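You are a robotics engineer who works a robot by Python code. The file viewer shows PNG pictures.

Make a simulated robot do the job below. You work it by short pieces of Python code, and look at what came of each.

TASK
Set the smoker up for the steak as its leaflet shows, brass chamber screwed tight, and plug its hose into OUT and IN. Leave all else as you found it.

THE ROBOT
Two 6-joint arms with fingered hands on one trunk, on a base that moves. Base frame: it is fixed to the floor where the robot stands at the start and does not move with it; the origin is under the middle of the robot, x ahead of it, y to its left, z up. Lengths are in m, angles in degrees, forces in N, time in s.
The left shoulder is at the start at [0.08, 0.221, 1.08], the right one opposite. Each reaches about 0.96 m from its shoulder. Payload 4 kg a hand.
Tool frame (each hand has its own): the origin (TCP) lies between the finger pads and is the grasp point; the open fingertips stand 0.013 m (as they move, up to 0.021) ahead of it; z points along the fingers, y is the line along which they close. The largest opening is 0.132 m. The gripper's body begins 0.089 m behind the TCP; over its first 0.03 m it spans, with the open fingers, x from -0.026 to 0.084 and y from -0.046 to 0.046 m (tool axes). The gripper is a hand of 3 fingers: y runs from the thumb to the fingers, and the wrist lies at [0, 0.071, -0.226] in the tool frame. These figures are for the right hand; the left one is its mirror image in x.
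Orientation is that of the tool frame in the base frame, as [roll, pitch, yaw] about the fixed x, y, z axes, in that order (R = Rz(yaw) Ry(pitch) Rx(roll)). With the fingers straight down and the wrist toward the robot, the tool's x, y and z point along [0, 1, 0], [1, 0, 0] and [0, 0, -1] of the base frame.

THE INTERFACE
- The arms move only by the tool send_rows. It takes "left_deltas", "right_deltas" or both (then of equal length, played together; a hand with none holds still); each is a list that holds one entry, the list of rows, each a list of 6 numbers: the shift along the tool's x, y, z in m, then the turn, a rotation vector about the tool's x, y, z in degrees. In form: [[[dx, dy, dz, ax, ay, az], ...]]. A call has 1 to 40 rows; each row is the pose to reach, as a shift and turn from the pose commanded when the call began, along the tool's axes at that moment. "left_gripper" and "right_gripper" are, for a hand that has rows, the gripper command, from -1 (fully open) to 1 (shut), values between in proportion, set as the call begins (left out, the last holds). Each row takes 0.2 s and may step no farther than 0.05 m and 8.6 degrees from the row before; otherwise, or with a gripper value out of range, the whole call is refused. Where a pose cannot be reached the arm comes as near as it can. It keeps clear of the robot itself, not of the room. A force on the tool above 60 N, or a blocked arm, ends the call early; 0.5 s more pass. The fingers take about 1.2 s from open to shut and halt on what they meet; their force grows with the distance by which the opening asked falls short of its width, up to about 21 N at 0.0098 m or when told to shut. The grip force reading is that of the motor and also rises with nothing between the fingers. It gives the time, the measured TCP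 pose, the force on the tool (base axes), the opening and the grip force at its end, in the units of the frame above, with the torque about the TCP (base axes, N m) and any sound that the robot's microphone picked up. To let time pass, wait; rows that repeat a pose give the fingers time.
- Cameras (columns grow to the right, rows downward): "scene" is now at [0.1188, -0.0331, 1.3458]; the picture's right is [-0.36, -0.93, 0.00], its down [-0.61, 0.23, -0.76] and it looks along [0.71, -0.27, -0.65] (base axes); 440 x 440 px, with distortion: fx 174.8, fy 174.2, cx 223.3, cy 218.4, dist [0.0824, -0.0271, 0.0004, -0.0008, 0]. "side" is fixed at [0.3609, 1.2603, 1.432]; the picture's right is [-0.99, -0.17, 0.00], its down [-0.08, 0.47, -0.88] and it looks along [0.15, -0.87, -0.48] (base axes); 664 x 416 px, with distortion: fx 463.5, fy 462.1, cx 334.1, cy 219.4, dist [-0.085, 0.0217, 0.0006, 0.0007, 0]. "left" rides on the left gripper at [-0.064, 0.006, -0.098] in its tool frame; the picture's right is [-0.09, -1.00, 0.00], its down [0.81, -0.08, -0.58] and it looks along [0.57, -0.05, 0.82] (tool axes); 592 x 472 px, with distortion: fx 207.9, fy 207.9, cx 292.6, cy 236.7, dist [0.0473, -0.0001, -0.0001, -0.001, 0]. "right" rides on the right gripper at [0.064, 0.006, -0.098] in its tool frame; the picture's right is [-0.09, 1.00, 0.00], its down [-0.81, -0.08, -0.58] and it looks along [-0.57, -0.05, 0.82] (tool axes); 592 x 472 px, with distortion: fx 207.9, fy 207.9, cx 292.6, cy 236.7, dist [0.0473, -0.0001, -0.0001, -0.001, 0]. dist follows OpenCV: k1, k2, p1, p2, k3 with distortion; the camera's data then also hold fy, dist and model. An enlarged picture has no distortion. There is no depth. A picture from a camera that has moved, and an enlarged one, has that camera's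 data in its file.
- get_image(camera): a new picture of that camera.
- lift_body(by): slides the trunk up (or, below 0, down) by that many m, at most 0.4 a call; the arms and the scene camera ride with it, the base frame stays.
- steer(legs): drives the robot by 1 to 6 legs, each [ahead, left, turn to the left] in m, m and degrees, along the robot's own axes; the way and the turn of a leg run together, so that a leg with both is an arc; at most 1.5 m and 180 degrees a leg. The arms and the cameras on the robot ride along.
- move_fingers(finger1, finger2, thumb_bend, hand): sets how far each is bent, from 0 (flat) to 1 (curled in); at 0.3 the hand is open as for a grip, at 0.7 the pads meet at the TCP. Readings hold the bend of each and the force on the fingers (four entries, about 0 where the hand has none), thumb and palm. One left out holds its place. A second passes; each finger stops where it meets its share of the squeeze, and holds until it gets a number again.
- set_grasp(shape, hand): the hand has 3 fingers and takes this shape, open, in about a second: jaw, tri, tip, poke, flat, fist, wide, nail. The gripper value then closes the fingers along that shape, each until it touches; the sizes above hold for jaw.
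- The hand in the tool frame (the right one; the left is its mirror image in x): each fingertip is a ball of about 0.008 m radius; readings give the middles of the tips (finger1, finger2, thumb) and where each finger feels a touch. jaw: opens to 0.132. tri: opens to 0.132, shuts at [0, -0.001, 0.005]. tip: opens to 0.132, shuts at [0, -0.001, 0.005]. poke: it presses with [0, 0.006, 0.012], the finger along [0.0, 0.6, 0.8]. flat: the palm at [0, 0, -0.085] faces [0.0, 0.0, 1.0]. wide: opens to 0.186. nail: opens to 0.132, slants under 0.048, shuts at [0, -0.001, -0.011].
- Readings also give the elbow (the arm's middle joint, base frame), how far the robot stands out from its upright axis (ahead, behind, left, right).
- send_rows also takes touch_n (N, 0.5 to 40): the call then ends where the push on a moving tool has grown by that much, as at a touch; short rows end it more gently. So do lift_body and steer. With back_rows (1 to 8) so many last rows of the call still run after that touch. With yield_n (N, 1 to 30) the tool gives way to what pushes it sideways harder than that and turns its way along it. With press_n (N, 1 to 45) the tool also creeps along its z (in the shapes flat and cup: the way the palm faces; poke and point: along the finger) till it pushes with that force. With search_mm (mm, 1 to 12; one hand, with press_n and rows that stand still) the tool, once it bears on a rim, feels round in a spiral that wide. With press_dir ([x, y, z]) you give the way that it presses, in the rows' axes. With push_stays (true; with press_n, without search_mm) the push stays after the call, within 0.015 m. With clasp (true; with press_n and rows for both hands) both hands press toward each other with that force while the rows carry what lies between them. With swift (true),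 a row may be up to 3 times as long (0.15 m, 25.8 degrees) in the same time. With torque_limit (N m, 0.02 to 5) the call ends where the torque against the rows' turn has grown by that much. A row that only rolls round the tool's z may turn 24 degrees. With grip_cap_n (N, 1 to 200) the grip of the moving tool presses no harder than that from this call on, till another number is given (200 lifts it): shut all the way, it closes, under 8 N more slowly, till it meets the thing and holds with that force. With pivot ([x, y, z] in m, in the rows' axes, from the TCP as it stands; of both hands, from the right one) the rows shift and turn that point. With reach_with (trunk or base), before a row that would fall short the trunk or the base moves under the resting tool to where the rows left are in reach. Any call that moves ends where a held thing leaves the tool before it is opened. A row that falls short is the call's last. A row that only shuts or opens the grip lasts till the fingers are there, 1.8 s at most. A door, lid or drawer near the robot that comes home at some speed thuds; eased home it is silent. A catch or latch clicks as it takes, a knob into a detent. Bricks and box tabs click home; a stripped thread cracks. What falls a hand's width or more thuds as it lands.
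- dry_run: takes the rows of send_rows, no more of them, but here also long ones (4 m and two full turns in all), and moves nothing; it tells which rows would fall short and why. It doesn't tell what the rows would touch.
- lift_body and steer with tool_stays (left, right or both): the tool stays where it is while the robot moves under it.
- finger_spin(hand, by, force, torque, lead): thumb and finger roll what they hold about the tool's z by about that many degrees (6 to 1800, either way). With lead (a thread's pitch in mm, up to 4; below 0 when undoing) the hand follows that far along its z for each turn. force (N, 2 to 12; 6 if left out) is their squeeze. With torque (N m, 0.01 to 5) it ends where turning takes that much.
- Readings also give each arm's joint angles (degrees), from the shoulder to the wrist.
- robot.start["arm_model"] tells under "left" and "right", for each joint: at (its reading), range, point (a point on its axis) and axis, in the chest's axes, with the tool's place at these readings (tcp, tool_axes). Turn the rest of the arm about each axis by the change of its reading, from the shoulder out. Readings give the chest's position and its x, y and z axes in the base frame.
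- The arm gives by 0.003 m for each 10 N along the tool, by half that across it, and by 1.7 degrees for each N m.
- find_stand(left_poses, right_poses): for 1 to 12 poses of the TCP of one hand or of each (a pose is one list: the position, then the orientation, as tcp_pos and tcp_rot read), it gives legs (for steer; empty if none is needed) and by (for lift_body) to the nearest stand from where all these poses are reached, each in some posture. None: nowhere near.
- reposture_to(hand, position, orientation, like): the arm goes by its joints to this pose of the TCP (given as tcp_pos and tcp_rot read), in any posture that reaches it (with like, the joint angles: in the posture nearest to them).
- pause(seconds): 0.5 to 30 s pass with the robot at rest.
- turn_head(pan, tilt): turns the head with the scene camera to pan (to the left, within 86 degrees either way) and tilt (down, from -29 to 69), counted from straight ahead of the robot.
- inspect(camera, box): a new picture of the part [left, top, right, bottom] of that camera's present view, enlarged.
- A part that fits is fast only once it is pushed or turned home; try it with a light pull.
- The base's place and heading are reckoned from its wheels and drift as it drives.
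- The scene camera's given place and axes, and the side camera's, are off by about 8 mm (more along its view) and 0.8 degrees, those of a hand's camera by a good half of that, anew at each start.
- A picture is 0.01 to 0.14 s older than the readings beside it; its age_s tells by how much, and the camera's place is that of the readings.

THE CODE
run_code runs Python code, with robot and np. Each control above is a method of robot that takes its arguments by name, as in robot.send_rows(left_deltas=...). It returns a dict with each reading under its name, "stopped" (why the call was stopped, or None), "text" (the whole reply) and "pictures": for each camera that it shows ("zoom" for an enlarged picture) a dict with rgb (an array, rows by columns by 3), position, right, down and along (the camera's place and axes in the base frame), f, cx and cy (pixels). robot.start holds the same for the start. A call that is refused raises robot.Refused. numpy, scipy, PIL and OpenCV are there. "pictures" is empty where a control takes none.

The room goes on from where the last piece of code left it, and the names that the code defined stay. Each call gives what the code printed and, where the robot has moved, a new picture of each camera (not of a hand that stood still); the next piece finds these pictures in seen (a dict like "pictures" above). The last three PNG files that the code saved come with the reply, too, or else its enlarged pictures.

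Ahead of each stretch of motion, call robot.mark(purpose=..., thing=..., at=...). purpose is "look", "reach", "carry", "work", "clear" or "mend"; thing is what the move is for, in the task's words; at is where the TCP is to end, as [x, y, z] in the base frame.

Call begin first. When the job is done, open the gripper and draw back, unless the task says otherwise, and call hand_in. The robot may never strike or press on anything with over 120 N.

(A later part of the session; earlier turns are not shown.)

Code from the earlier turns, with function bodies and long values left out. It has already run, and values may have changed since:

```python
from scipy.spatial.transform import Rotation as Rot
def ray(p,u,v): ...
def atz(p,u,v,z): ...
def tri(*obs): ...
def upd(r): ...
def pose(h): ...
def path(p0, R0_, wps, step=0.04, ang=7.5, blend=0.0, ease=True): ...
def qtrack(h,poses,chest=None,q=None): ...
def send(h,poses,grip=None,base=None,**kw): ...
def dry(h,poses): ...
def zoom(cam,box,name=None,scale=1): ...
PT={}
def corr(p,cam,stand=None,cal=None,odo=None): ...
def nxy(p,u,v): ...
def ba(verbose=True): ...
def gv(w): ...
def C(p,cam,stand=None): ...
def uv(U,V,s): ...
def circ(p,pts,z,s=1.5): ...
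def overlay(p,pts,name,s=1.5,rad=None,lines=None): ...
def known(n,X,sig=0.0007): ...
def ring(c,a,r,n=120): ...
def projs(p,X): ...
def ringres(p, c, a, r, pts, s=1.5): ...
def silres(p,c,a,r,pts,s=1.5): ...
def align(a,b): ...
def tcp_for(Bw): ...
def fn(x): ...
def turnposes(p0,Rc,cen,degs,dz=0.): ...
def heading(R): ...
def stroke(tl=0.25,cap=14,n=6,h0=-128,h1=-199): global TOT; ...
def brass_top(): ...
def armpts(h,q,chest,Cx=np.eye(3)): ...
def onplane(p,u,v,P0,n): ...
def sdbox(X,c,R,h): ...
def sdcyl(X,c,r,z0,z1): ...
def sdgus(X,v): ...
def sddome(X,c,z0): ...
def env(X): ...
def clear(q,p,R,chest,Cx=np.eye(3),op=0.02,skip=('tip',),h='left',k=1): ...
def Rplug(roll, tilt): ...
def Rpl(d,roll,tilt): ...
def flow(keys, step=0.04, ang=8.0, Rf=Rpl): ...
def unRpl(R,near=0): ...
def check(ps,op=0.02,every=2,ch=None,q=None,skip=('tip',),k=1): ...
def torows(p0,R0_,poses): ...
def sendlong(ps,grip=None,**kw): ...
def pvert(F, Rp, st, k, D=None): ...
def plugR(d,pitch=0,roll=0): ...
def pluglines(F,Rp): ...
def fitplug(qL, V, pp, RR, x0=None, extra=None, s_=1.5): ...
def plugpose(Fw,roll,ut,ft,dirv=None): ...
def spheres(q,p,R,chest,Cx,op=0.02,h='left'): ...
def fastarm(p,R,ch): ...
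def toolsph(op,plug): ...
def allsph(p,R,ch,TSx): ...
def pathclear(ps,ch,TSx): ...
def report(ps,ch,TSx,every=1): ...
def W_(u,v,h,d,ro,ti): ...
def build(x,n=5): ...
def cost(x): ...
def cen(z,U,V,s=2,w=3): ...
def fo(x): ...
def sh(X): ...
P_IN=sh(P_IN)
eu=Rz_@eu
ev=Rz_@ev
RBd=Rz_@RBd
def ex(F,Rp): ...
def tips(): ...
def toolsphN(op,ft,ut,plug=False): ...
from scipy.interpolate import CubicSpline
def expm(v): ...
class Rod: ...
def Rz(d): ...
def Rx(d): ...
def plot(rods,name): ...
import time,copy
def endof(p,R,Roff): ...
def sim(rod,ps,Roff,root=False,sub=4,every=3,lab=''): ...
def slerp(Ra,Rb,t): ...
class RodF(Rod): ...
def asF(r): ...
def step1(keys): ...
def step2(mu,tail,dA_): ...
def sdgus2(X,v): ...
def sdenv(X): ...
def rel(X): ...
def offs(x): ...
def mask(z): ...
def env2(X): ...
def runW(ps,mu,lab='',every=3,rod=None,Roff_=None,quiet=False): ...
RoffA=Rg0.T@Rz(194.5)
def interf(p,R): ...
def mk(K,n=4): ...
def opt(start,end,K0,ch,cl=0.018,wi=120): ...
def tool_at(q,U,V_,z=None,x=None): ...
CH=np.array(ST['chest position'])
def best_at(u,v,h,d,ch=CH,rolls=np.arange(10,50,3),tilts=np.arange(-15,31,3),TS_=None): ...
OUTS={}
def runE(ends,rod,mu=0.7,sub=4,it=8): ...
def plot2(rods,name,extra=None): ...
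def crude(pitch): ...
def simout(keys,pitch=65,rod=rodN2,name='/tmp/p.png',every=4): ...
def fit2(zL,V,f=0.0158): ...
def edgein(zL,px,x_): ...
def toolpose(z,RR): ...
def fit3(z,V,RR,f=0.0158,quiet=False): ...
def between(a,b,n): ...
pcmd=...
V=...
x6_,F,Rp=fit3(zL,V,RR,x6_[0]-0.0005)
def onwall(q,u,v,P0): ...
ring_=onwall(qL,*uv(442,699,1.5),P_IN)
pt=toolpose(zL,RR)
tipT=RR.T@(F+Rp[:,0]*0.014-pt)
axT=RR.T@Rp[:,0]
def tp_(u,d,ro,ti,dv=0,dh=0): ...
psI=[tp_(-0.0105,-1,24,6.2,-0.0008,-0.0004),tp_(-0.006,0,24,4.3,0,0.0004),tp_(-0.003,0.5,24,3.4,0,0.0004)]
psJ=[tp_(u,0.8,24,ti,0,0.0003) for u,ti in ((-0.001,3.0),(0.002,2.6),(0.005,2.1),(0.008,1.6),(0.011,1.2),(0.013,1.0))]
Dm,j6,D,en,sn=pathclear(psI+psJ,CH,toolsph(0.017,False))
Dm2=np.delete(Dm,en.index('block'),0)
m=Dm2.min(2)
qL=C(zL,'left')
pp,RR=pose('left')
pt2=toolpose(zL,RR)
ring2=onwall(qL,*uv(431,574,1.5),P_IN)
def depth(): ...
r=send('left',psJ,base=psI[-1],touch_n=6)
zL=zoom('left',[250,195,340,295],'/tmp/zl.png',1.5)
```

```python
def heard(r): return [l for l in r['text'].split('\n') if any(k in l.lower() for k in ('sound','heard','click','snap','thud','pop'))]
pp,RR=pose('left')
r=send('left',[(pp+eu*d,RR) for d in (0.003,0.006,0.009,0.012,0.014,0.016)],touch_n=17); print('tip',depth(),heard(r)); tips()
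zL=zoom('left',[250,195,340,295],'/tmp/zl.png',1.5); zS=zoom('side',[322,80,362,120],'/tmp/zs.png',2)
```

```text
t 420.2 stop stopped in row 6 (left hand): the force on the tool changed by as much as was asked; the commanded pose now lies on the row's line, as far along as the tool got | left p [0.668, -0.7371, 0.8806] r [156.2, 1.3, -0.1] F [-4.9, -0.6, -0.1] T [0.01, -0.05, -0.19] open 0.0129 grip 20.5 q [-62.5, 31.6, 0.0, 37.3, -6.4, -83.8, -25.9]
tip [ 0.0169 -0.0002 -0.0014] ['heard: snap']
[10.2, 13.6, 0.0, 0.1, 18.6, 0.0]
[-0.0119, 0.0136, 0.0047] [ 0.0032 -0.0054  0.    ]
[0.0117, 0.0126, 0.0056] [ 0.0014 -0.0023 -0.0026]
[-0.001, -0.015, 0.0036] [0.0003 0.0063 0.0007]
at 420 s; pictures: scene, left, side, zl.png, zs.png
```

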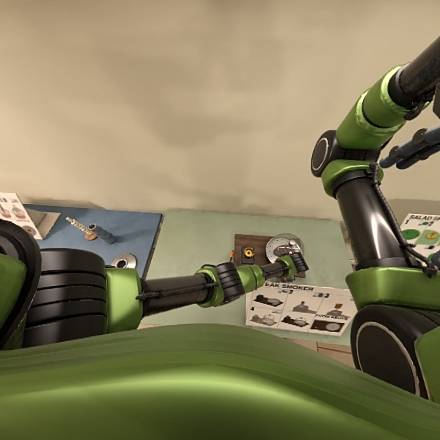

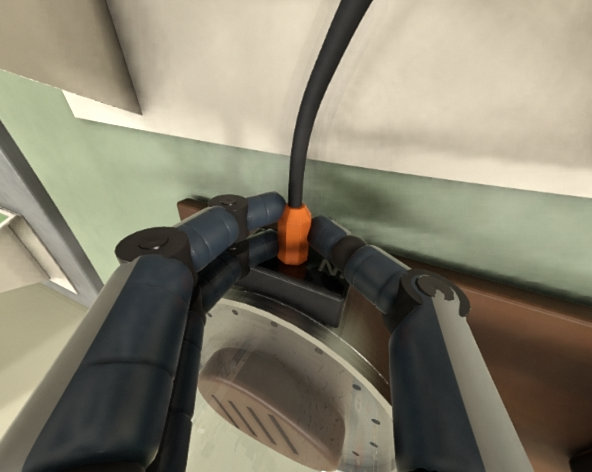

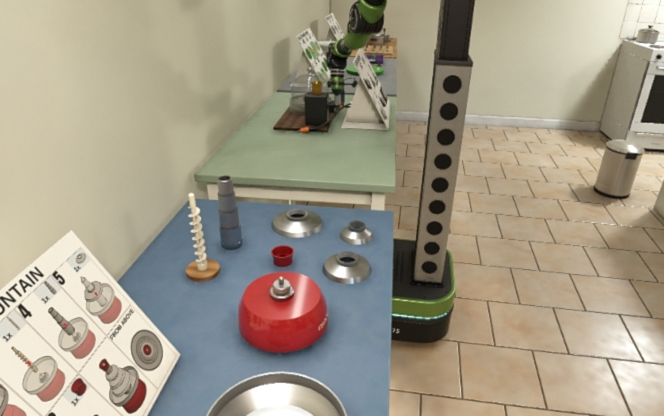

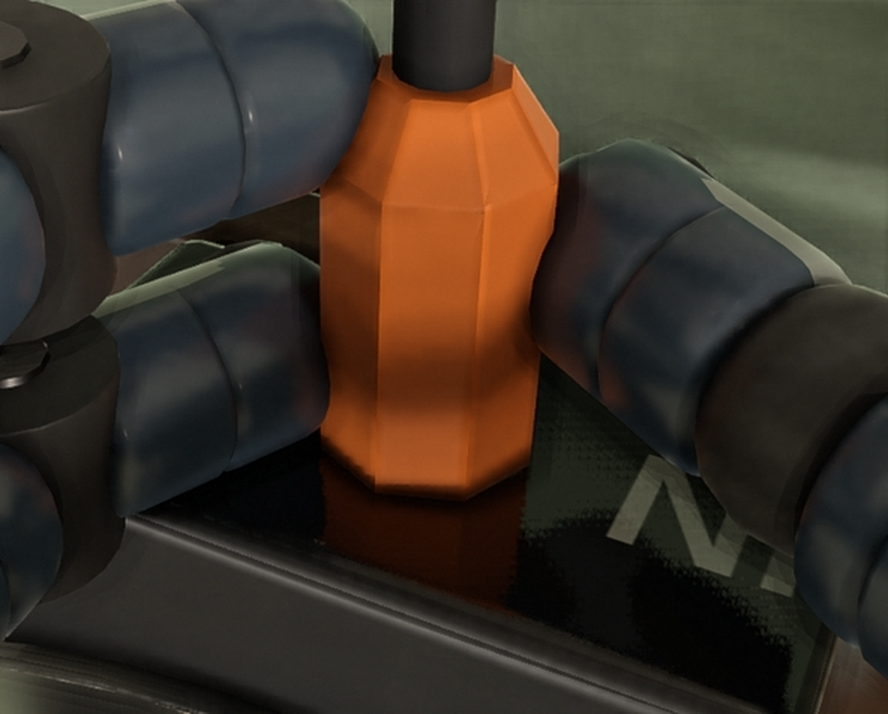

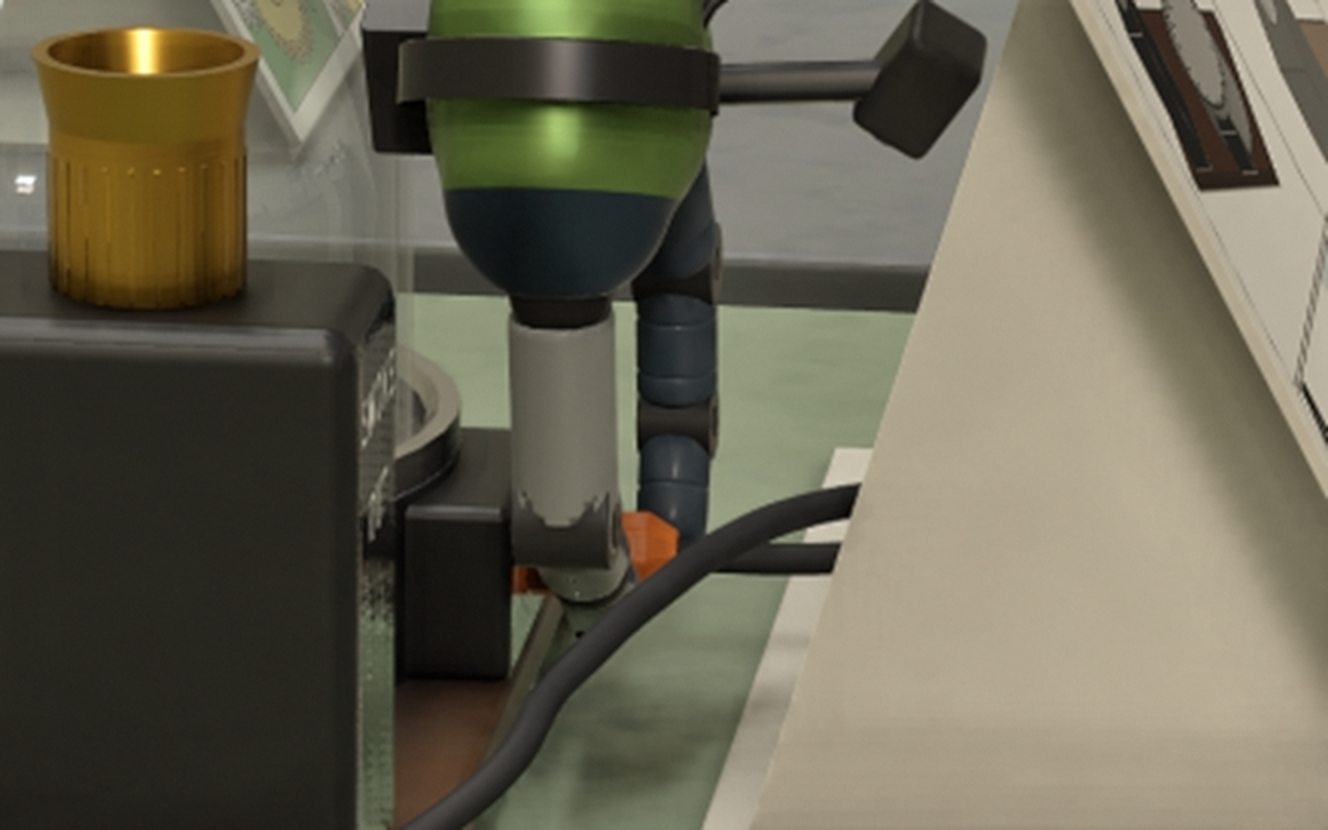

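```python
pp,RR=pose('left'); pIN=pp.copy(); RIN=RR.copy()
r=send('left',[(pp-eu*d,RR) for d in (0.002,0.0037,0.0037,0.0037)]); print('tip',depth(),heard(r)); tips()
zL=zoom('left',[250,195,340,295],'/tmp/zl.png',1.5); zS=zoom('side',[290,55,390,150],'/tmp/zs.png',1.5); zC=zoom('scene',[215,225,315,315],'/tmp/zc.png',1.5)
```

```text
t 421.1 stop None | left p [0.6665, -0.7362, 0.8809] r [156.3, 1.1, 0.2] F [6.4, -1.2, -3.9] T [0.01, -0.03, -0.08] open 0.0128 grip 21.2 q [-62.7, 31.0, 0.0, 38.5, -6.5, -84.4, -25.4]
tip [ 0.0155  0.0009 -0.001 ] []
[8.2, 11.3, 0.0, 0.0, 18.4, 0.0]
[-0.0122, 0.0119, 0.0051] [ 0.0031 -0.0037 -0.0003]
[0.0117, 0.0126, 0.0056] [-0.0001 -0.0045 -0.0019]
[-0.001, -0.015, 0.0036] [0.0011 0.0058 0.0002]
at 421 s; pictures: scene, side, zl.png, zs.png, zc.png
```

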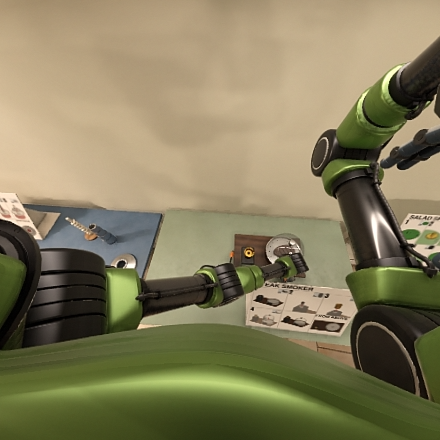

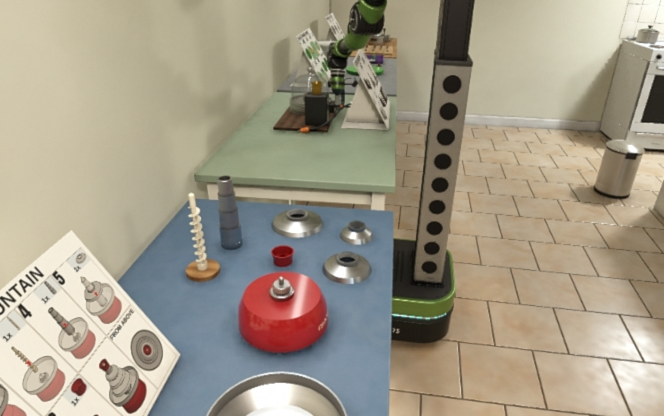

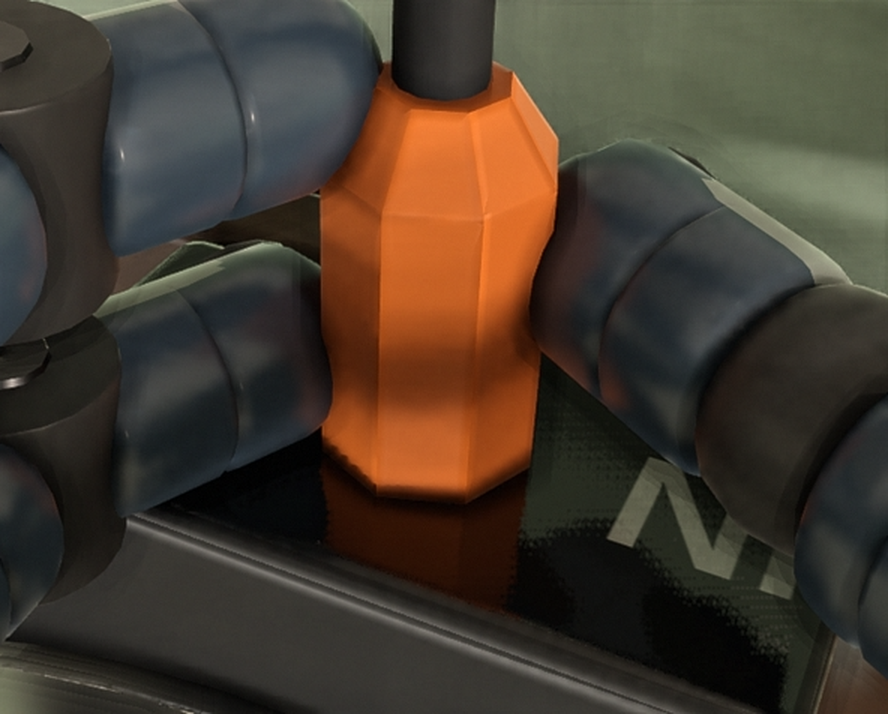

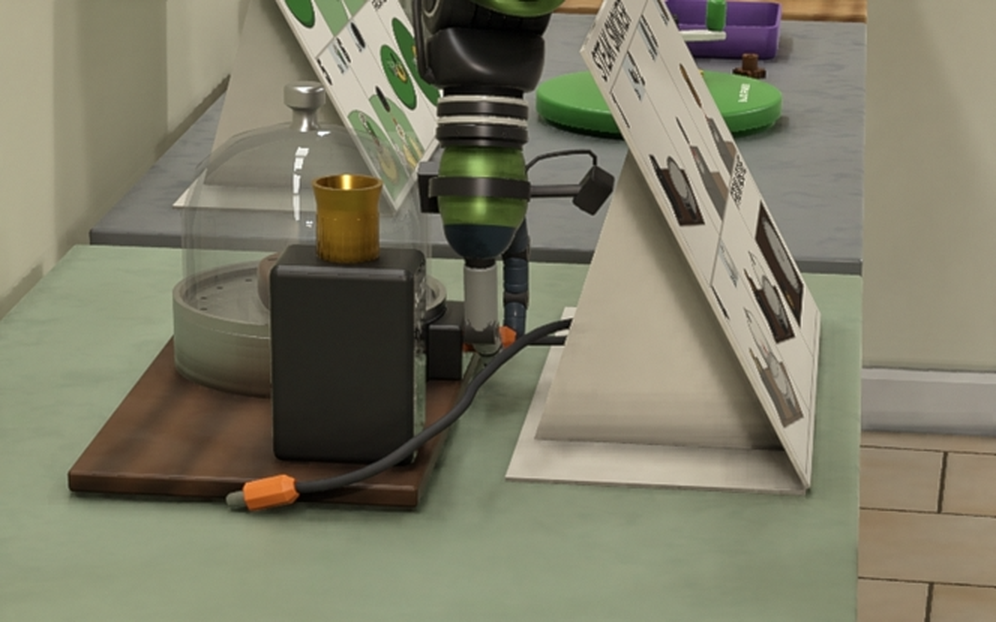

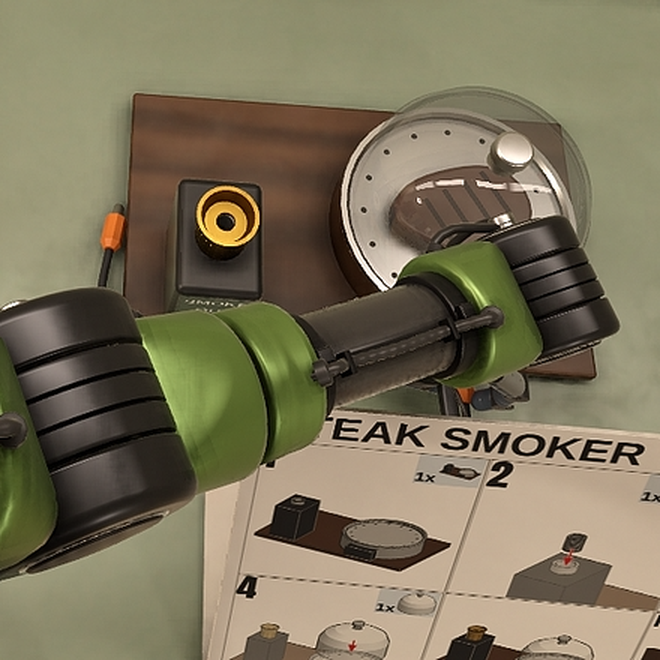

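```python
zS=zoom('side',[282,110,328,140],'/tmp/zs.png',2); zC=zoom('scene',[220,245,250,275],'/tmp/zc.png',2)
print(zC['rgb'].shape)
```

```text
(440, 440, 3)
at 421 s; pictures: zs.png, zc.png
```

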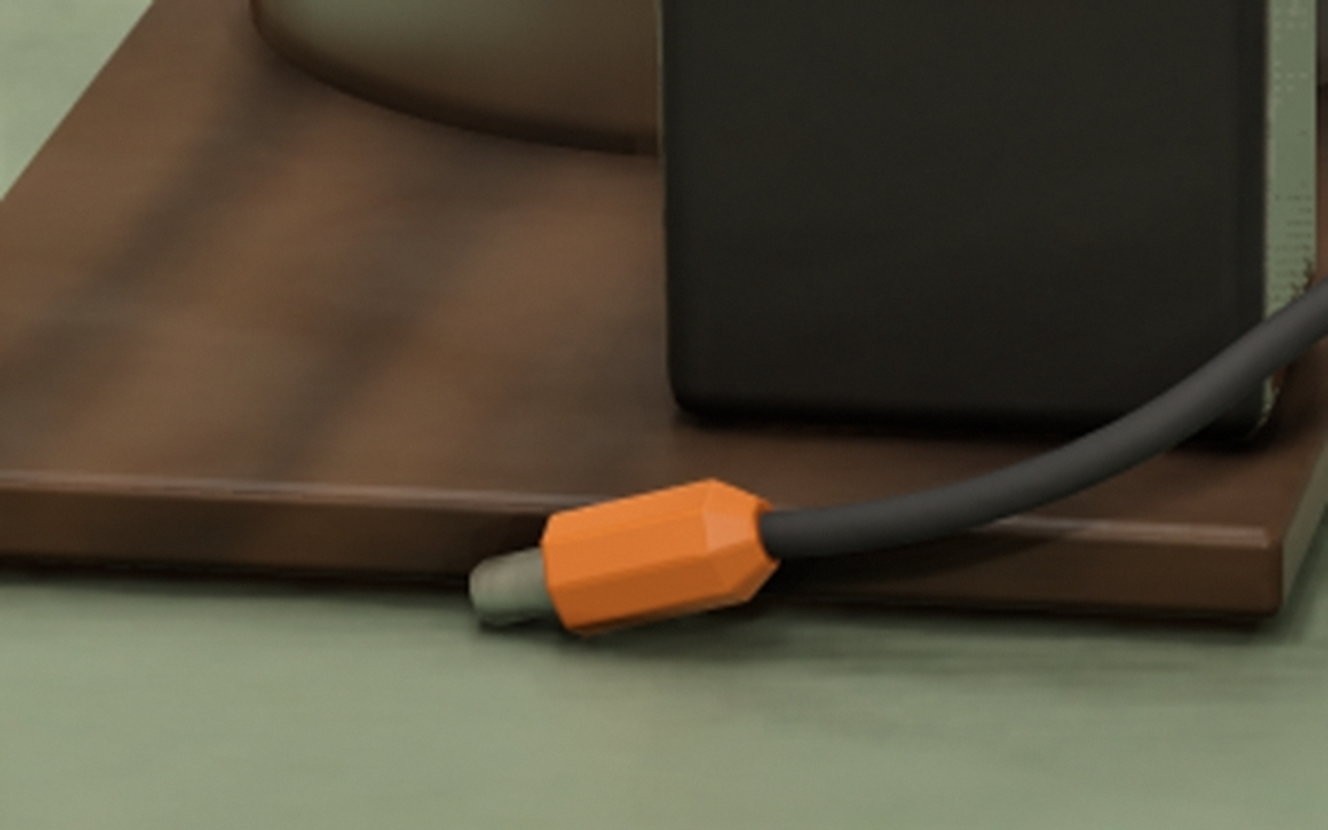

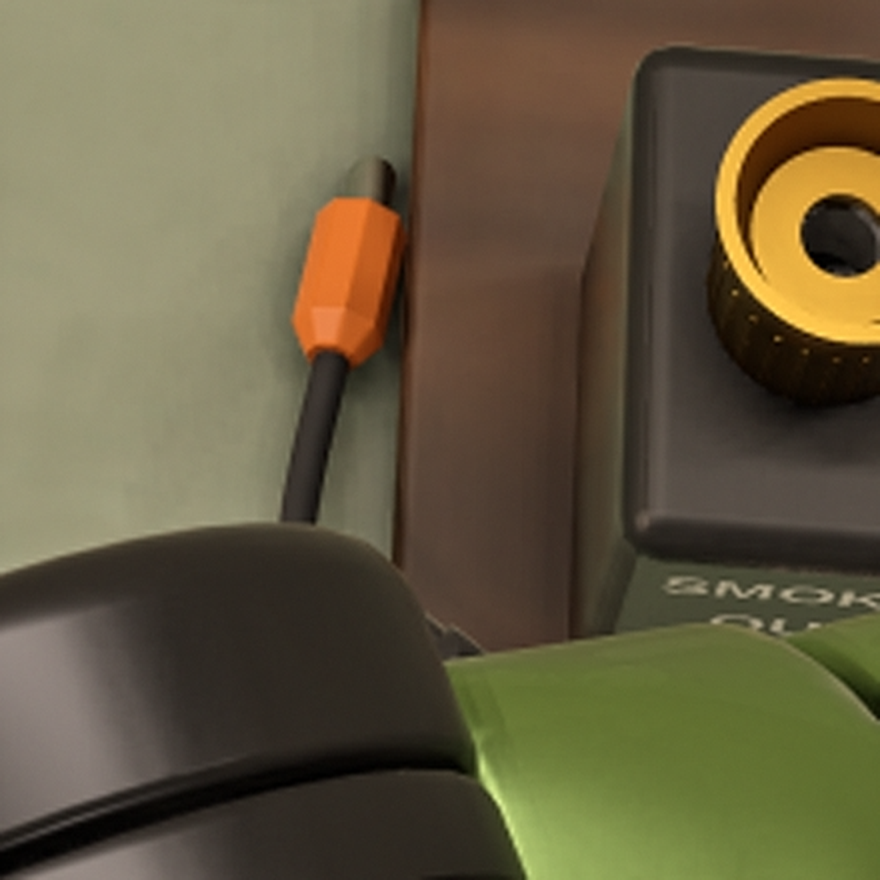

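```python
qS_=C(zS,'side',0); qC_=C(zC,'scene')
def bv(X): d=(np.array(X)-PT['boardFL'])@RBd; return np.array([d[0],d[1],X[2]]).round(4)
for nm,a,b in (('face',(560,572),(360,222)),('tail',(767,535),(330,352)),('tip',(478,594),(373,165))):
    X_,e_=tri((qS_,*uv(*a,2)),(qC_,*uv(*b,2))); print(nm,X_,e_,bv(X_))
print('edge by scene',bv(atz(qC_,*uv(415,200,2),0.856)),bv(atz(qC_,*uv(400,520,2),0.856)))
pp,RR=pose('left'); pr=pIN-eu*0.001
KR=[[*pr,*unRpl(RIN,0)],W_(-0.023,0.005,0.018,1,25,3),W_(-0.026,0.024,0.058,-3,29,8),W_(-0.02,0.058,0.112,-6,34,12),W_(-0.014,0.11,0.15,-6,39,10),W_(-0.018,0.185,0.16,-4,40,7),[0.675,-0.46,1.01,-5,36,5],[0.71,-0.43,0.96,-7,27,7],[0.735,-0.432,0.91,-8,17,10]]
psR=flow(KR,step=0.036,ang=7); report(psR,CH,toolsph(0.030,False)); dry('left',psR)
```

```text
face [ 0.7756 -0.4581  0.8498] [0.0003, 0.0003] [0.1028 0.01   0.8498]
tail [ 0.7452 -0.455   0.8585] [0.0007, 0.0007] [0.0725 0.0143 0.8585]
tip [ 0.7887 -0.4596  0.8453] [0.0, 0.0] [0.1158 0.0079 0.8453]
edge by scene [ 0.1056 -0.0003  0.856 ] [ 0.0428 -0.0009  0.856 ]
0 [-0.023  0.005  0.019] [ 1. 25.  3.] j6 89 D 0.687 [('block', 'finger', 0.003), ('leaf', 'fore', 0.019), ('plate', 'finger', 0.019)]
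1 [-0.026  0.019  0.048] [-2. 28.  7.] j6 95 D 0.659 [('block', 'finger', 0.019), ('leaf', 'cam', 0.023), ('dome', 'finger', 0.026)]
2 [-0.024  0.036  0.079] [-5. 31. 10.] j6 101 D 0.632 [('leaf', 'cam', 0.017), ('dome', 'finger', 0.033), ('block', 'finger', 0.042)]
3 [-0.02   0.055  0.109] [-6. 34. 12.] j6 105 D 0.605 [('leaf', 'cam', 0.012), ('dome', 'finger', 0.039), ('brass', 'palm', 0.04)]
4 [-0.017  0.08   0.133] [-6. 37. 11.] j6 108 D 0.569 [('leaf', 'cam', 0.011), ('smoker', 'finger', 0.03), ('brass', 'finger', 0.035)]
5 [-0.014  0.111  0.15 ] [-6. 39. 10.] j6 109 D 0.535 [('leaf', 'cam', 0.017), ('brass', 'finger', 0.022), ('smoker', 'finger', 0.03)]
6 [-0.016  0.145  0.157] [-5. 40.  9.] j6 110 D 0.503 [('brass', 'finger', 0.02), ('leaf', 'cam', 0.027), ('smoker', 'finger', 0.03)]
7 [-0.018  0.18   0.16 ] [-4. 40.  7.] j6 110 D 0.476 [('brass', 'finger', 0.034), ('smoker', 'finger', 0.034), ('leaf', 'finger', 0.046)]
8 [-0.015  0.215  0.157] [-4. 40.  6.] j6 110 D 0.461 [('smoker', 'finger', 0.03), ('brass', 'finger', 0.03), ('leaf', 'finger', 0.05)]
9 [-0.007  0.248  0.147] [-4. 38.  5.] j6 109 D 0.457 [('brass', 'finger', 0.025), ('smoker', 'finger', 0.032), ('leaf', 'finger', 0.07)]
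10 [0.004 0.278 0.132] [-5. 36.  5.] j6 107 D 0.463 [('smoker', 'finger', 0.032), ('brass', 'finger', 0.034), ('leaf', 'finger', 0.099)]
11 [0.022 0.297 0.109] [-6. 32.  6.] j6 106 D 0.488 [('smoker', 'finger', 0.033), ('brass', 'finger', 0.041), ('table', 'finger', 0.115)]
12 [0.041 0.304 0.08 ] [-7. 26.  7.] j6 105 D 0.524 [('smoker', 'finger', 0.033), ('brass', 'finger', 0.04), ('table', 'finger', 0.088)]
13 [0.057 0.303 0.049] [-8. 20.  9.] j6 103 D 0.566 [('smoker', 'finger', 0.023), ('brass', 'finger', 0.035), ('table', 'finger', 0.059)]
14 [0.064 0.301 0.033] [-8. 17. 10.] j6 103 D 0.589 [('smoker', 'finger', 0.018), ('brass', 'finger', 0.039), ('table', 'finger', 0.045)]
every row is in reach
left fingertips at the last pose, as now bent (base frame): [[0.717, -0.442, 0.91], [0.741, -0.447, 0.907], [0.733, -0.418, 0.902]]
at 421 s; pictures: scene, side
```

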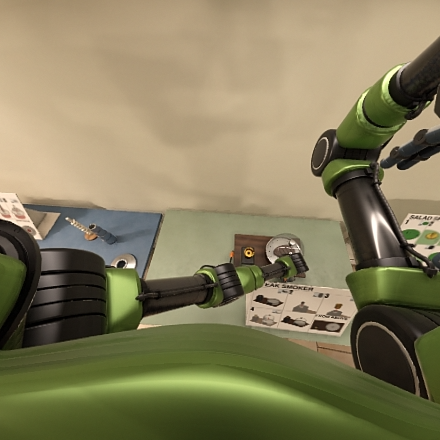

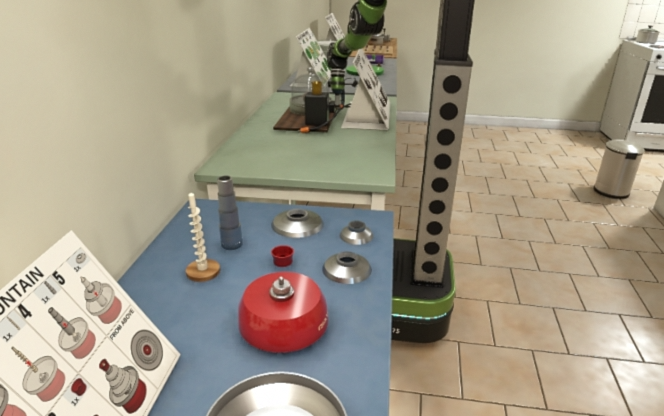

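```python
KR=[[*pr,*unRpl(RIN,0)],W_(-0.024,0.005,0.018,1,25,3.5),W_(-0.026,0.024,0.058,-3,29,10),W_(-0.019,0.058,0.112,-6,34,15),W_(-0.013,0.11,0.15,-6,39,12),W_(-0.018,0.185,0.16,-4,40,7),[0.675,-0.46,1.01,-5,36,5],[0.71,-0.43,0.96,-7,27,7],[0.735,-0.432,0.91,-8,17,10]]
psR=flow(KR,step=0.036,ang=7); Dm,j6,D,en,sn=pathclear(psR,CH,toolsph(0.030,False)); print(Dm.min(2).min(0).round(3),j6.max())
robot.mark(purpose='clear',thing='hose plug in IN',at=np.round(W_(-0.019,0.058,0.112,0,0,0)[:3],4).tolist())
pr=pIN-eu*0.0018
ps0=[(pr,RIN)]*3+psR[:4]
r=send('left',ps0,grip=gv(0.030),base=(pIN-eu*0.0037,RIN)); print(heard(r))
if not r['stopped']:
    robot.mark(purpose='reach',thing='hose plug for OUT',at=[0.735,-0.432,0.91])
    r=send('left',psR[4:],base=psR[3]); print(heard(r))
zL=zoom('left',[220,130,380,290],'/tmp/zl.png',1.5); zS=zoom('side',[280,65,380,150],'/tmp/zs.png',1.5); zC=zoom('scene',[215,225,315,315],'/tmp/zc.png',1.5)
```

```text
[0.004 0.018 0.021 0.018 0.018 0.021 0.018 0.033 0.03  0.025 0.033 0.032 0.033 0.023 0.018] 110.6603597028851
t 423.1 stop None | left p [0.66, -0.6803, 0.9812] r [145.4, 12.1, -13.9] F [-0.9, 0.8, -0.2] T [0.0, -0.02, 0.01] open 0.0299 grip 0.1 q [-52.6, 16.8, 0.0, 75.7, 3.3, -105.2, -51.1]
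[]
t 426.6 stop None | left p [0.7323, -0.4292, 0.9104] r [162.4, 9.2, -10.7] F [0.2, 0.3, 0.1] T [-0.02, -0.04, -0.01] open 0.0298 grip 0.0 q [-30.2, 3.2, 0.0, 83.7, -18.5, -102.3, -73.5]
[]
at 427 s; pictures: scene, left, side, zl.png, zs.png, zc.png
```

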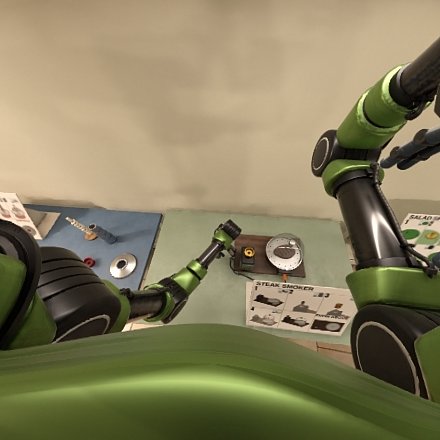

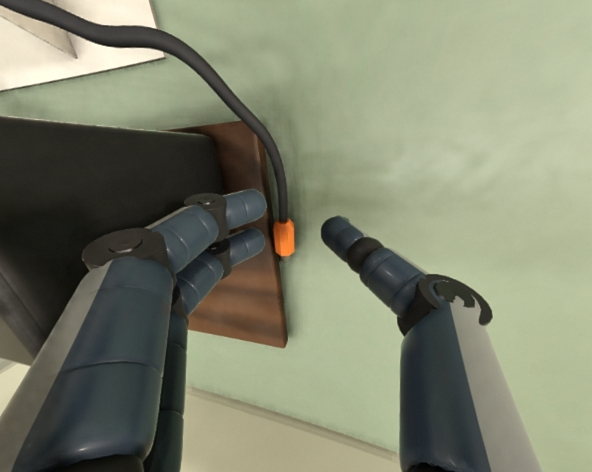

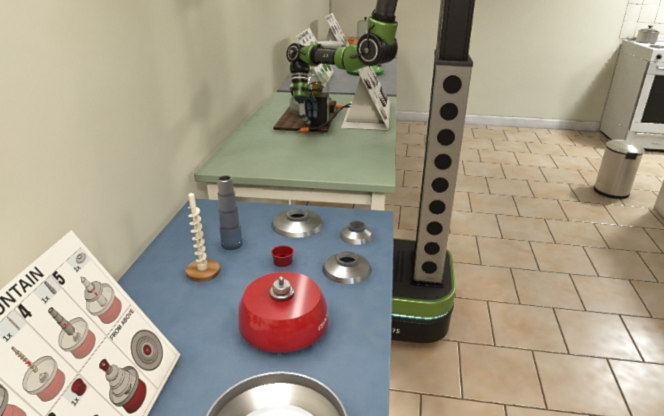

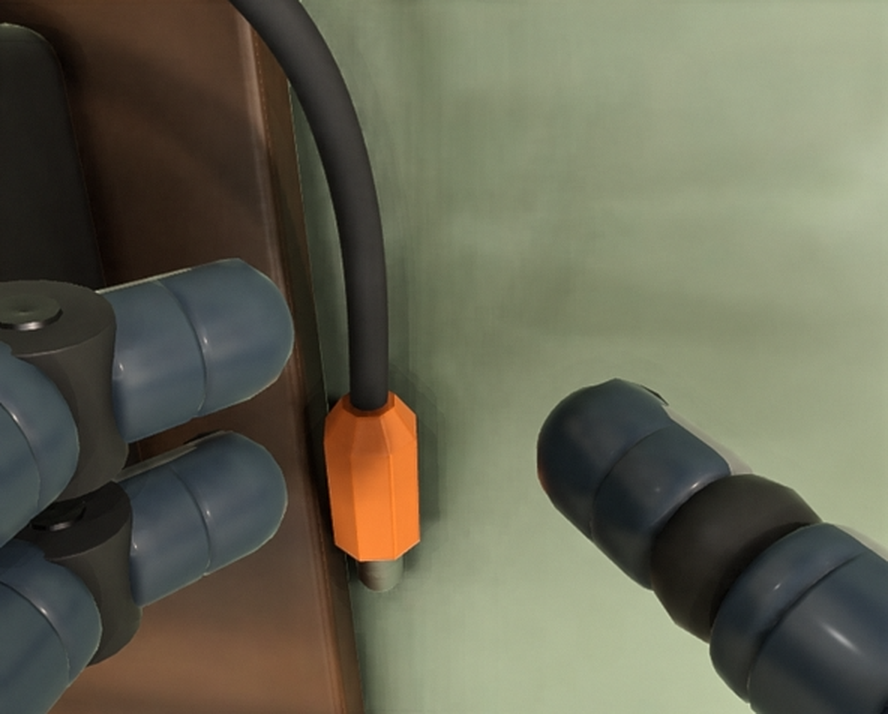

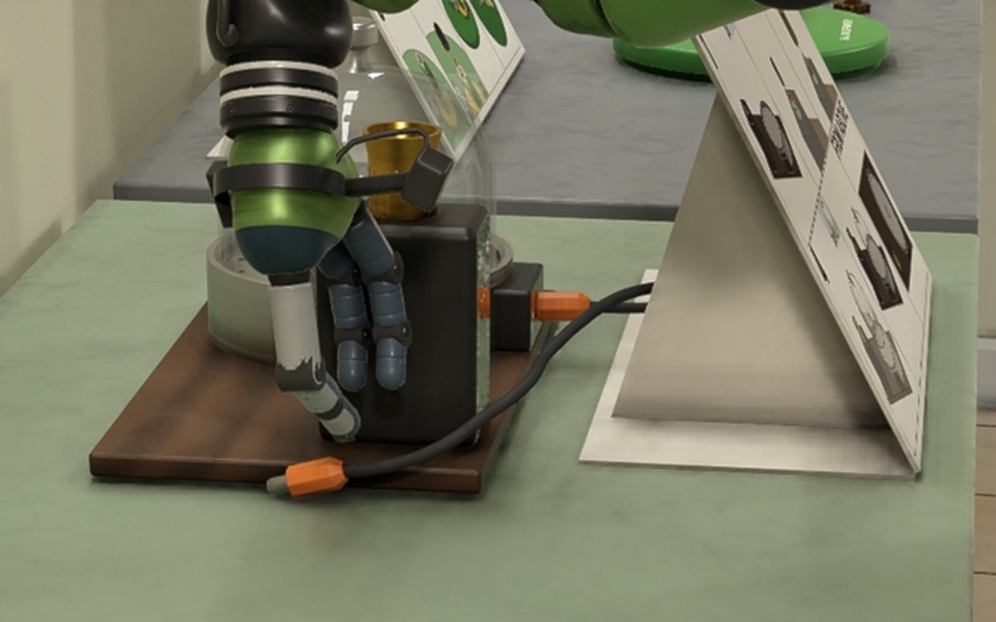

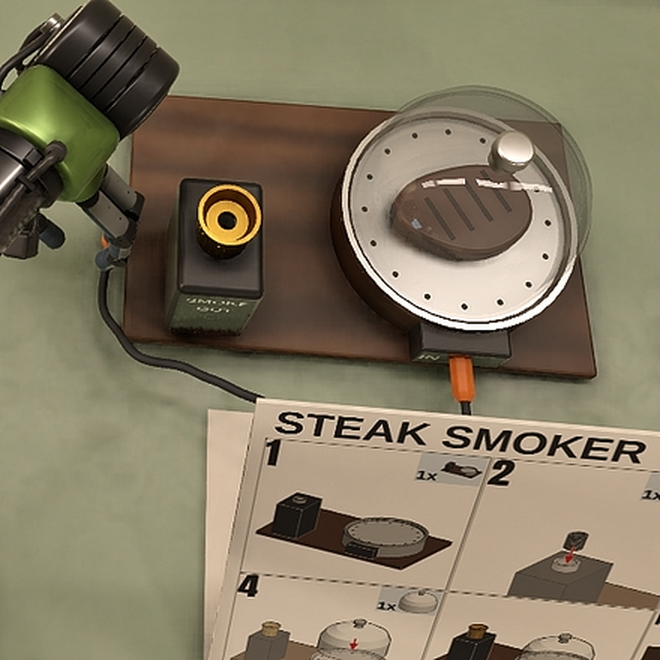

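```python
qS_=C(zS,'side',0); qC_=C(zC,'scene')
sS=np.array([(347,471),(380,468),(420,456),(460,434),(490,411),(520,390),(538,368),(556,343),(580,322),(605,302),(630,292),(652,288)],float)
cs_=CubicSpline(np.arange(len(sS)),sS); dense=cs_(np.linspace(0,len(sS)-1,300))
HP=[]
for c_ in [(103,290),(108,320),(122,345),(143,360),(170,365),(200,377),(230,390),(262,401)]:
    best=min((tri((qS_,*uv(*d,1.5)),(qC_,*uv(*c_,1.5))) for d in dense),key=lambda t:t[1][0]); HP.append(best[0]); print(best)
o,d=ray(qS_,*uv(652,288,1.5)); t=((PT['wedgeBL']-o)@ev)/(d@ev); print('at rib',(o+t*d).round(4)); HP.append(o+t*d); HP=np.array(HP)
tailB=np.array([0.7452,-0.455,0.8585]); faceB=np.array([0.7756,-0.4581,0.8498]); aB=(faceB-tailB)/np.linalg.norm(faceB-tailB)
print('length tail->rib',np.linalg.norm(np.diff(np.vstack([tailB,HP]),axis=0),axis=1).sum())
zL2=zoom('left',[255,205,315,268],'/tmp/zl.png',1.5)
```

```text
(array([ 0.7069, -0.4527,  0.8686]), [0.0001, 0.0001])
(array([ 0.6792, -0.4591,  0.8841]), [0.0, 0.0])
(array([ 0.6577, -0.4716,  0.8993]), [0.0001, 0.0001])
(array([ 0.6466, -0.4883,  0.908 ]), [0.0, 0.0])
(array([ 0.6451, -0.5088,  0.9095]), [0.0, 0.0])
(array([ 0.6375, -0.5311,  0.9177]), [0.0001, 0.0001])
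(array([ 0.6303, -0.5534,  0.921 ]), [0.0001, 0.0001])
(array([ 0.625 , -0.577 ,  0.9224]), [0.0001, 0.0001])
at rib [ 0.6003 -0.6307  0.9214]
length tail->rib 0.27559900650876096
at 427 s; pictures: zl.png
```

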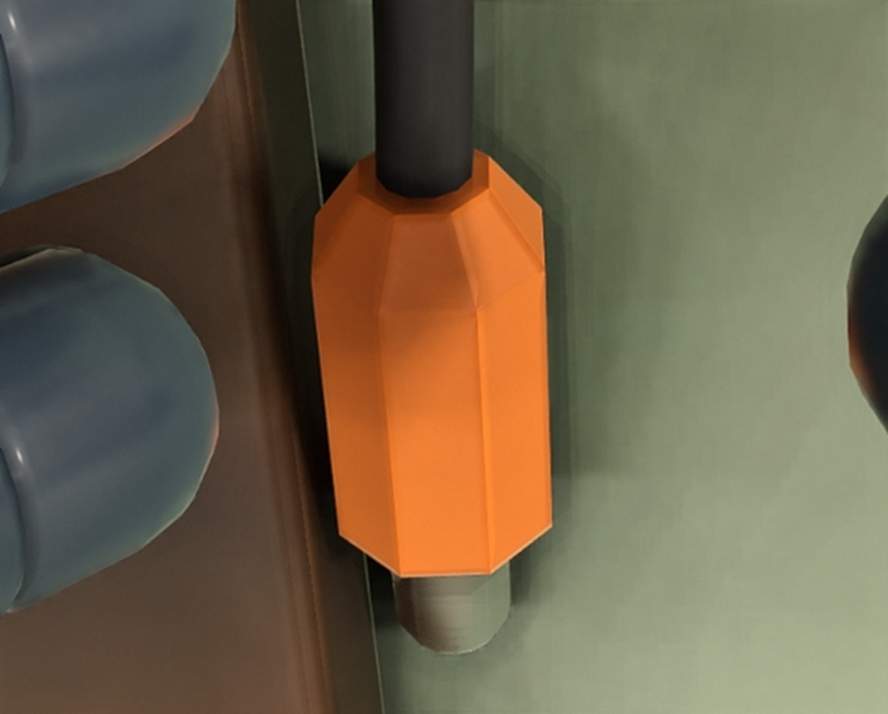

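```python
pp,RR=pose('left')
V={('f',-2):(340,535),('f',-1):(401,575),('f',1):(490,573),('f',2):(551,526),('r',-2):(313,274),('r',-1):(380,313),('r',1):(478,311),('r',2):(544,268),('r',3):(541,208),('r',-3):(316,216),('t',-1):(394,214),('t',1):(451,212),('t',2):(490,188),('t',3):(488,155),('t',-2):(358,192)}
pt=toolpose(zL2,RR); xB,FB,RpB=fitplug(C(zL2,'left'),V,pt,RR,x0=[0.03,0.005,0.06,0,8,0],extra=lambda F,Rp:(F-faceB)*2000)
print(FB.round(4),Rot.from_matrix(RpB).as_euler('xyz',degrees=True).round(1))
EA=(P_IN-eu*0.033,align((RIN@RoffA)[:,0],-eu)@RIN@RoffA)
rw_,_,_=OUTS['mid']; e_=endof(np.array(W_(-0.046,0,0.007,0,0,0)[:3]),Rpl(-2,24,9),RoffA)
rodI,_,_=runE([e_]+between(e_,EA,3),rw_,mu=0.9)
def dragB(rod,ends,mu=0.9,it=8):
    rw=copy.deepcopy(rod); rw.mu=mu; outs=[]; Ms=[]
    for e in ends:
        rw.solve(EA[0],EA[1],end=e,it=it); outs.append(rw.P.copy()); Ms.append(np.r_[rw.Fe,rw.Me])
    return rw,outs,np.array(Ms)
eb0=(rodI.P[-2].copy(),rodI.R[-1].copy()); eb1=(tailB,align(eb0[1][:,0],aB)@eb0[1])
rodJ,_,Ms=dragB(rodI,between(eb0,eb1,25)+[eb1]*4); print('held',Ms[-1].round(3)); print(rodJ.P.round(3))
rodK=copy.deepcopy(rodJ)
for _ in range(10): rodK.solve(EA[0],EA[1],it=8)
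print('free',rodK.P[-2:].round(3),'z axis of B',rodK.R[-1][:,2].round(2))
plot2([rodJ.P,rodK.P,np.vstack([HP[::-1],tailB,faceB])],'/tmp/p.png')
```

```text
plug in tool [0.0563 0.0022 0.0574] [-2.   7.1  6.5] res 3.9
[ 0.7767 -0.4589  0.8487] [-19.   17.9  -6.5]
held [ 0.117  0.142 -0.218 -0.002  0.003 -0.011]
[[ 0.65  -0.737  0.877]
 [ 0.631 -0.734  0.879]
 [ 0.612 -0.728  0.884]
 [ 0.596 -0.72   0.891]
 [ 0.583 -0.706  0.899]
 [ 0.58  -0.688  0.906]
 [ 0.585 -0.669  0.911]
 [ 0.591 -0.65   0.916]
 [ 0.598 -0.632  0.918]
 [ 0.605 -0.613  0.92 ]
 [ 0.61  -0.594  0.92 ]
 [ 0.615 -0.574  0.919]
 [ 0.62  -0.555  0.917]
 [ 0.626 -0.537  0.914]
 [ 0.633 -0.518  0.909]
 [ 0.639 -0.499  0.905]
 [ 0.643 -0.481  0.9  ]
 [ 0.655 -0.466  0.893]
 [ 0.672 -0.459  0.885]
 [ 0.689 -0.451  0.877]
 [ 0.707 -0.45   0.87 ]
 [ 0.726 -0.452  0.864]
 [ 0.745 -0.455  0.858]
 [ 0.79  -0.46   0.846]]
free [[ 0.75  -0.455  0.854]
 [ 0.795 -0.463  0.843]] z axis of B [0.26 0.17 0.95]
at 427 s; pictures: p.png
```

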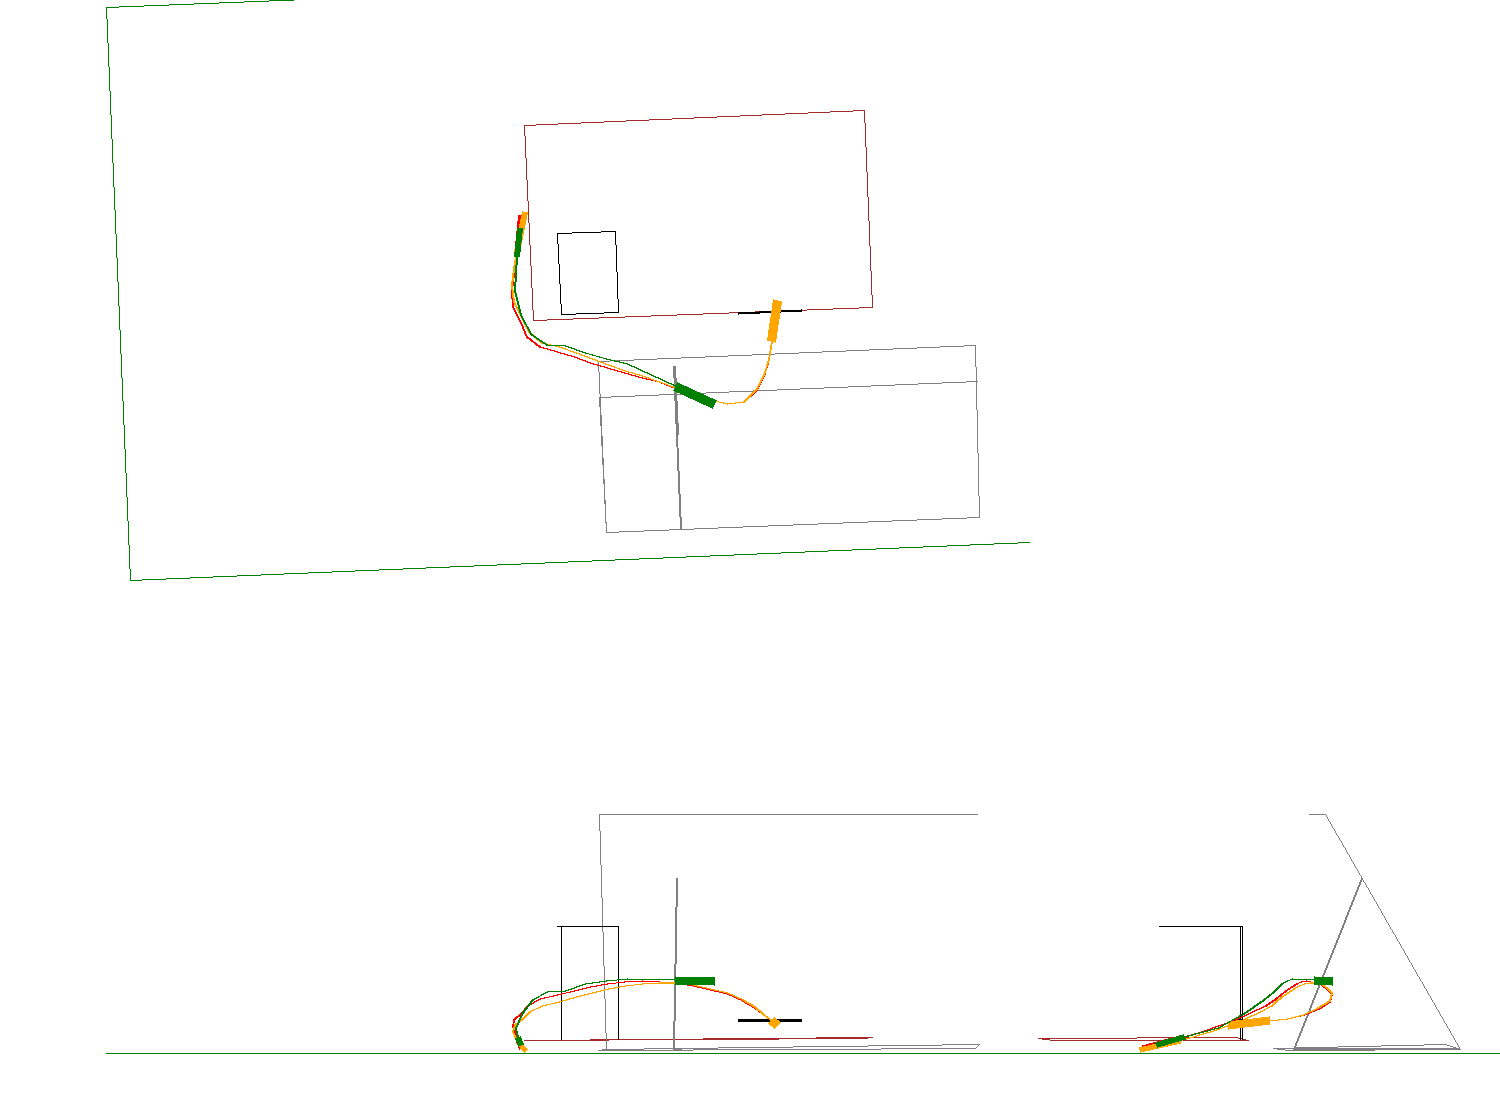

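```python
RB0=rodJ.R[-1].copy()
ftB=np.array([0.017,0,0.005])
def simB(keys,Rpick,rod=rodJ,mu=0.9,every=2,lab='',quiet=False,RBs=None):
    ps=flow(keys,step=0.02,ang=6); RBs=RB0 if RBs is None else RBs
    Ro=Rpick.T@RBs; Ro=align(Ro[:,0],np.array([1.,0,0]))@Ro
    E=[(p+R@(ftB-[0.033,0,0]),R@Ro) for p,R in ps]; e0=(rod.P[-2].copy(),rod.R[-1].copy())
    seq=between(e0,E[0],5); idx=[len(seq)-1]
    for a,b in zip(E[:-1],E[1:]): seq+=between(a,b,3); idx.append(len(seq)-1)
    seq+=[E[-1]]*3; idx[-1]=len(seq)-1
    rw,outs,Ms=dragB(rod,seq,mu); L=[]
    for i,(p,R) in enumerate(ps):
        Fe,Me=Ms[idx[i],:3],Ms[idx[i],3:]; L.append(np.r_[R.T@(Me+np.cross(E[i][0]-p-R@[0,0,0.005],Fe))*1000,R.T@Fe])
        if not quiet and (i%every==0 or i==len(ps)-1): print(lab,i,p.round(3),unRpl(R,0).round(0),'M',L[-1][:3].round(),'F',L[-1][3:].round(2))
    return rw,[outs[k] for k in idx],np.array(L),ps
Rpk=Rpl(-6,15,17); OO={}
for ro in (20,32,45):
    keys=[[0.757,-0.432,0.858,-4,15,17],[0.735,-0.425,0.895,-2,ro*0.4+9,10],[0.67,-0.435,0.925,0,ro,3],[0.625,-0.485,0.93,2,ro,0],[0.632,-0.53,0.926,2.4,ro,0],[0.65,-0.535,0.925,2.4,ro,0],[0.664,-0.534,0.925,2.4,ro,0]]
    OO[ro]=simB(keys,Rpk,lab=str(ro))
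plot2([OO[20][1][-1],OO[32][1][-1],OO[45][1][-1]]+OO[32][1][2:-1:3],'/tmp/p.png')
```

```text
20 0 [ 0.754 -0.43   0.867] [-4. 15. 15.] M [  3.   3. -16.] F [0.01 0.2  0.21]
20 2 [ 0.732 -0.425  0.897] [-2. 17. 10.] M [4. 2. 1.] F [ 0.15 -0.13  0.17]
20 4 [ 0.699 -0.429  0.916] [-1. 19.  6.] M [ 4. -3. 15.] F [ 0.23 -0.37  0.1 ]
20 6 [ 0.664 -0.438  0.926] [ 0. 20.  3.] M [ 2. -9. 22.] F [ 0.23 -0.53  0.05]
20 8 [ 0.635 -0.462  0.929] [ 1. 20.  1.] M [ -3. -17.  31.] F [ 0.2  -0.68  0.01]
20 10 [ 0.626 -0.497  0.929] [ 2. 20.  0.] M [-10. -24.  41.] F [ 0.15 -0.8   0.01]
20 12 [ 0.636 -0.532  0.926] [ 2. 20.  0.] M [-16. -22.  54.] F [ 0.2  -0.84  0.15]
20 14 [ 0.664 -0.534  0.925] [ 2. 20.  0.] M [-12. -22.  50.] F [ 0.3  -0.72  0.14]
32 0 [ 0.754 -0.43   0.867] [-4. 16. 15.] M [  3.   4. -16.] F [0.01 0.2  0.21]
32 2 [ 0.732 -0.425  0.897] [-2. 22. 10.] M [5. 3. 0.] F [ 0.15 -0.13  0.18]
32 4 [ 0.699 -0.429  0.916] [-1. 29.  6.] M [ 6. -4. 13.] F [ 0.22 -0.38  0.06]
32 6 [ 0.664 -0.438  0.926] [ 0. 32.  3.] M [  5. -11.  19.] F [ 0.22 -0.52 -0.03]
32 8 [ 0.635 -0.462  0.929] [ 1. 32.  1.] M [ -0. -21.  25.] F [ 0.19 -0.65 -0.09]
32 10 [ 0.626 -0.497  0.929] [ 2. 32.  0.] M [ -7. -29.  34.] F [ 0.15 -0.76 -0.11]
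32 12 [ 0.636 -0.532  0.926] [ 2. 32.  0.] M [-12. -29.  45.] F [ 0.33 -0.72 -0.02]
32 14 [ 0.664 -0.534  0.925] [ 2. 32.  0.] M [ -9. -29.  41.] F [ 0.28 -0.69  0.01]
45 0 [ 0.754 -0.43   0.867] [-4. 17. 15.] M [  3.   4. -17.] F [0.   0.21 0.22]
45 2 [ 0.734 -0.425  0.896] [-2. 27. 10.] M [ 7.  5. -2.] F [ 0.14 -0.12  0.19]
45 4 [ 0.704 -0.428  0.914] [-1. 38.  6.] M [ 9. -2. 10.] F [ 0.2  -0.35  0.05]
45 6 [ 0.668 -0.436  0.925] [ 0. 45.  3.] M [  9. -11.  14.] F [ 0.22 -0.48 -0.09]
45 8 [ 0.637 -0.459  0.929] [ 1. 45.  1.] M [  4. -22.  19.] F [ 0.19 -0.6  -0.18]
45 10 [ 0.625 -0.495  0.93 ] [ 2. 45. -0.] M [ -3. -32.  25.] F [ 0.16 -0.69 -0.22]
45 12 [ 0.635 -0.532  0.926] [ 2. 45. -0.] M [ -7. -33.  29.] F [ 0.18 -0.66 -0.11]
45 14 [ 0.664 -0.534  0.925] [ 2. 45. -0.] M [ -5. -32.  28.] F [ 0.22 -0.57 -0.11]
at 427 s; pictures: p.png
```

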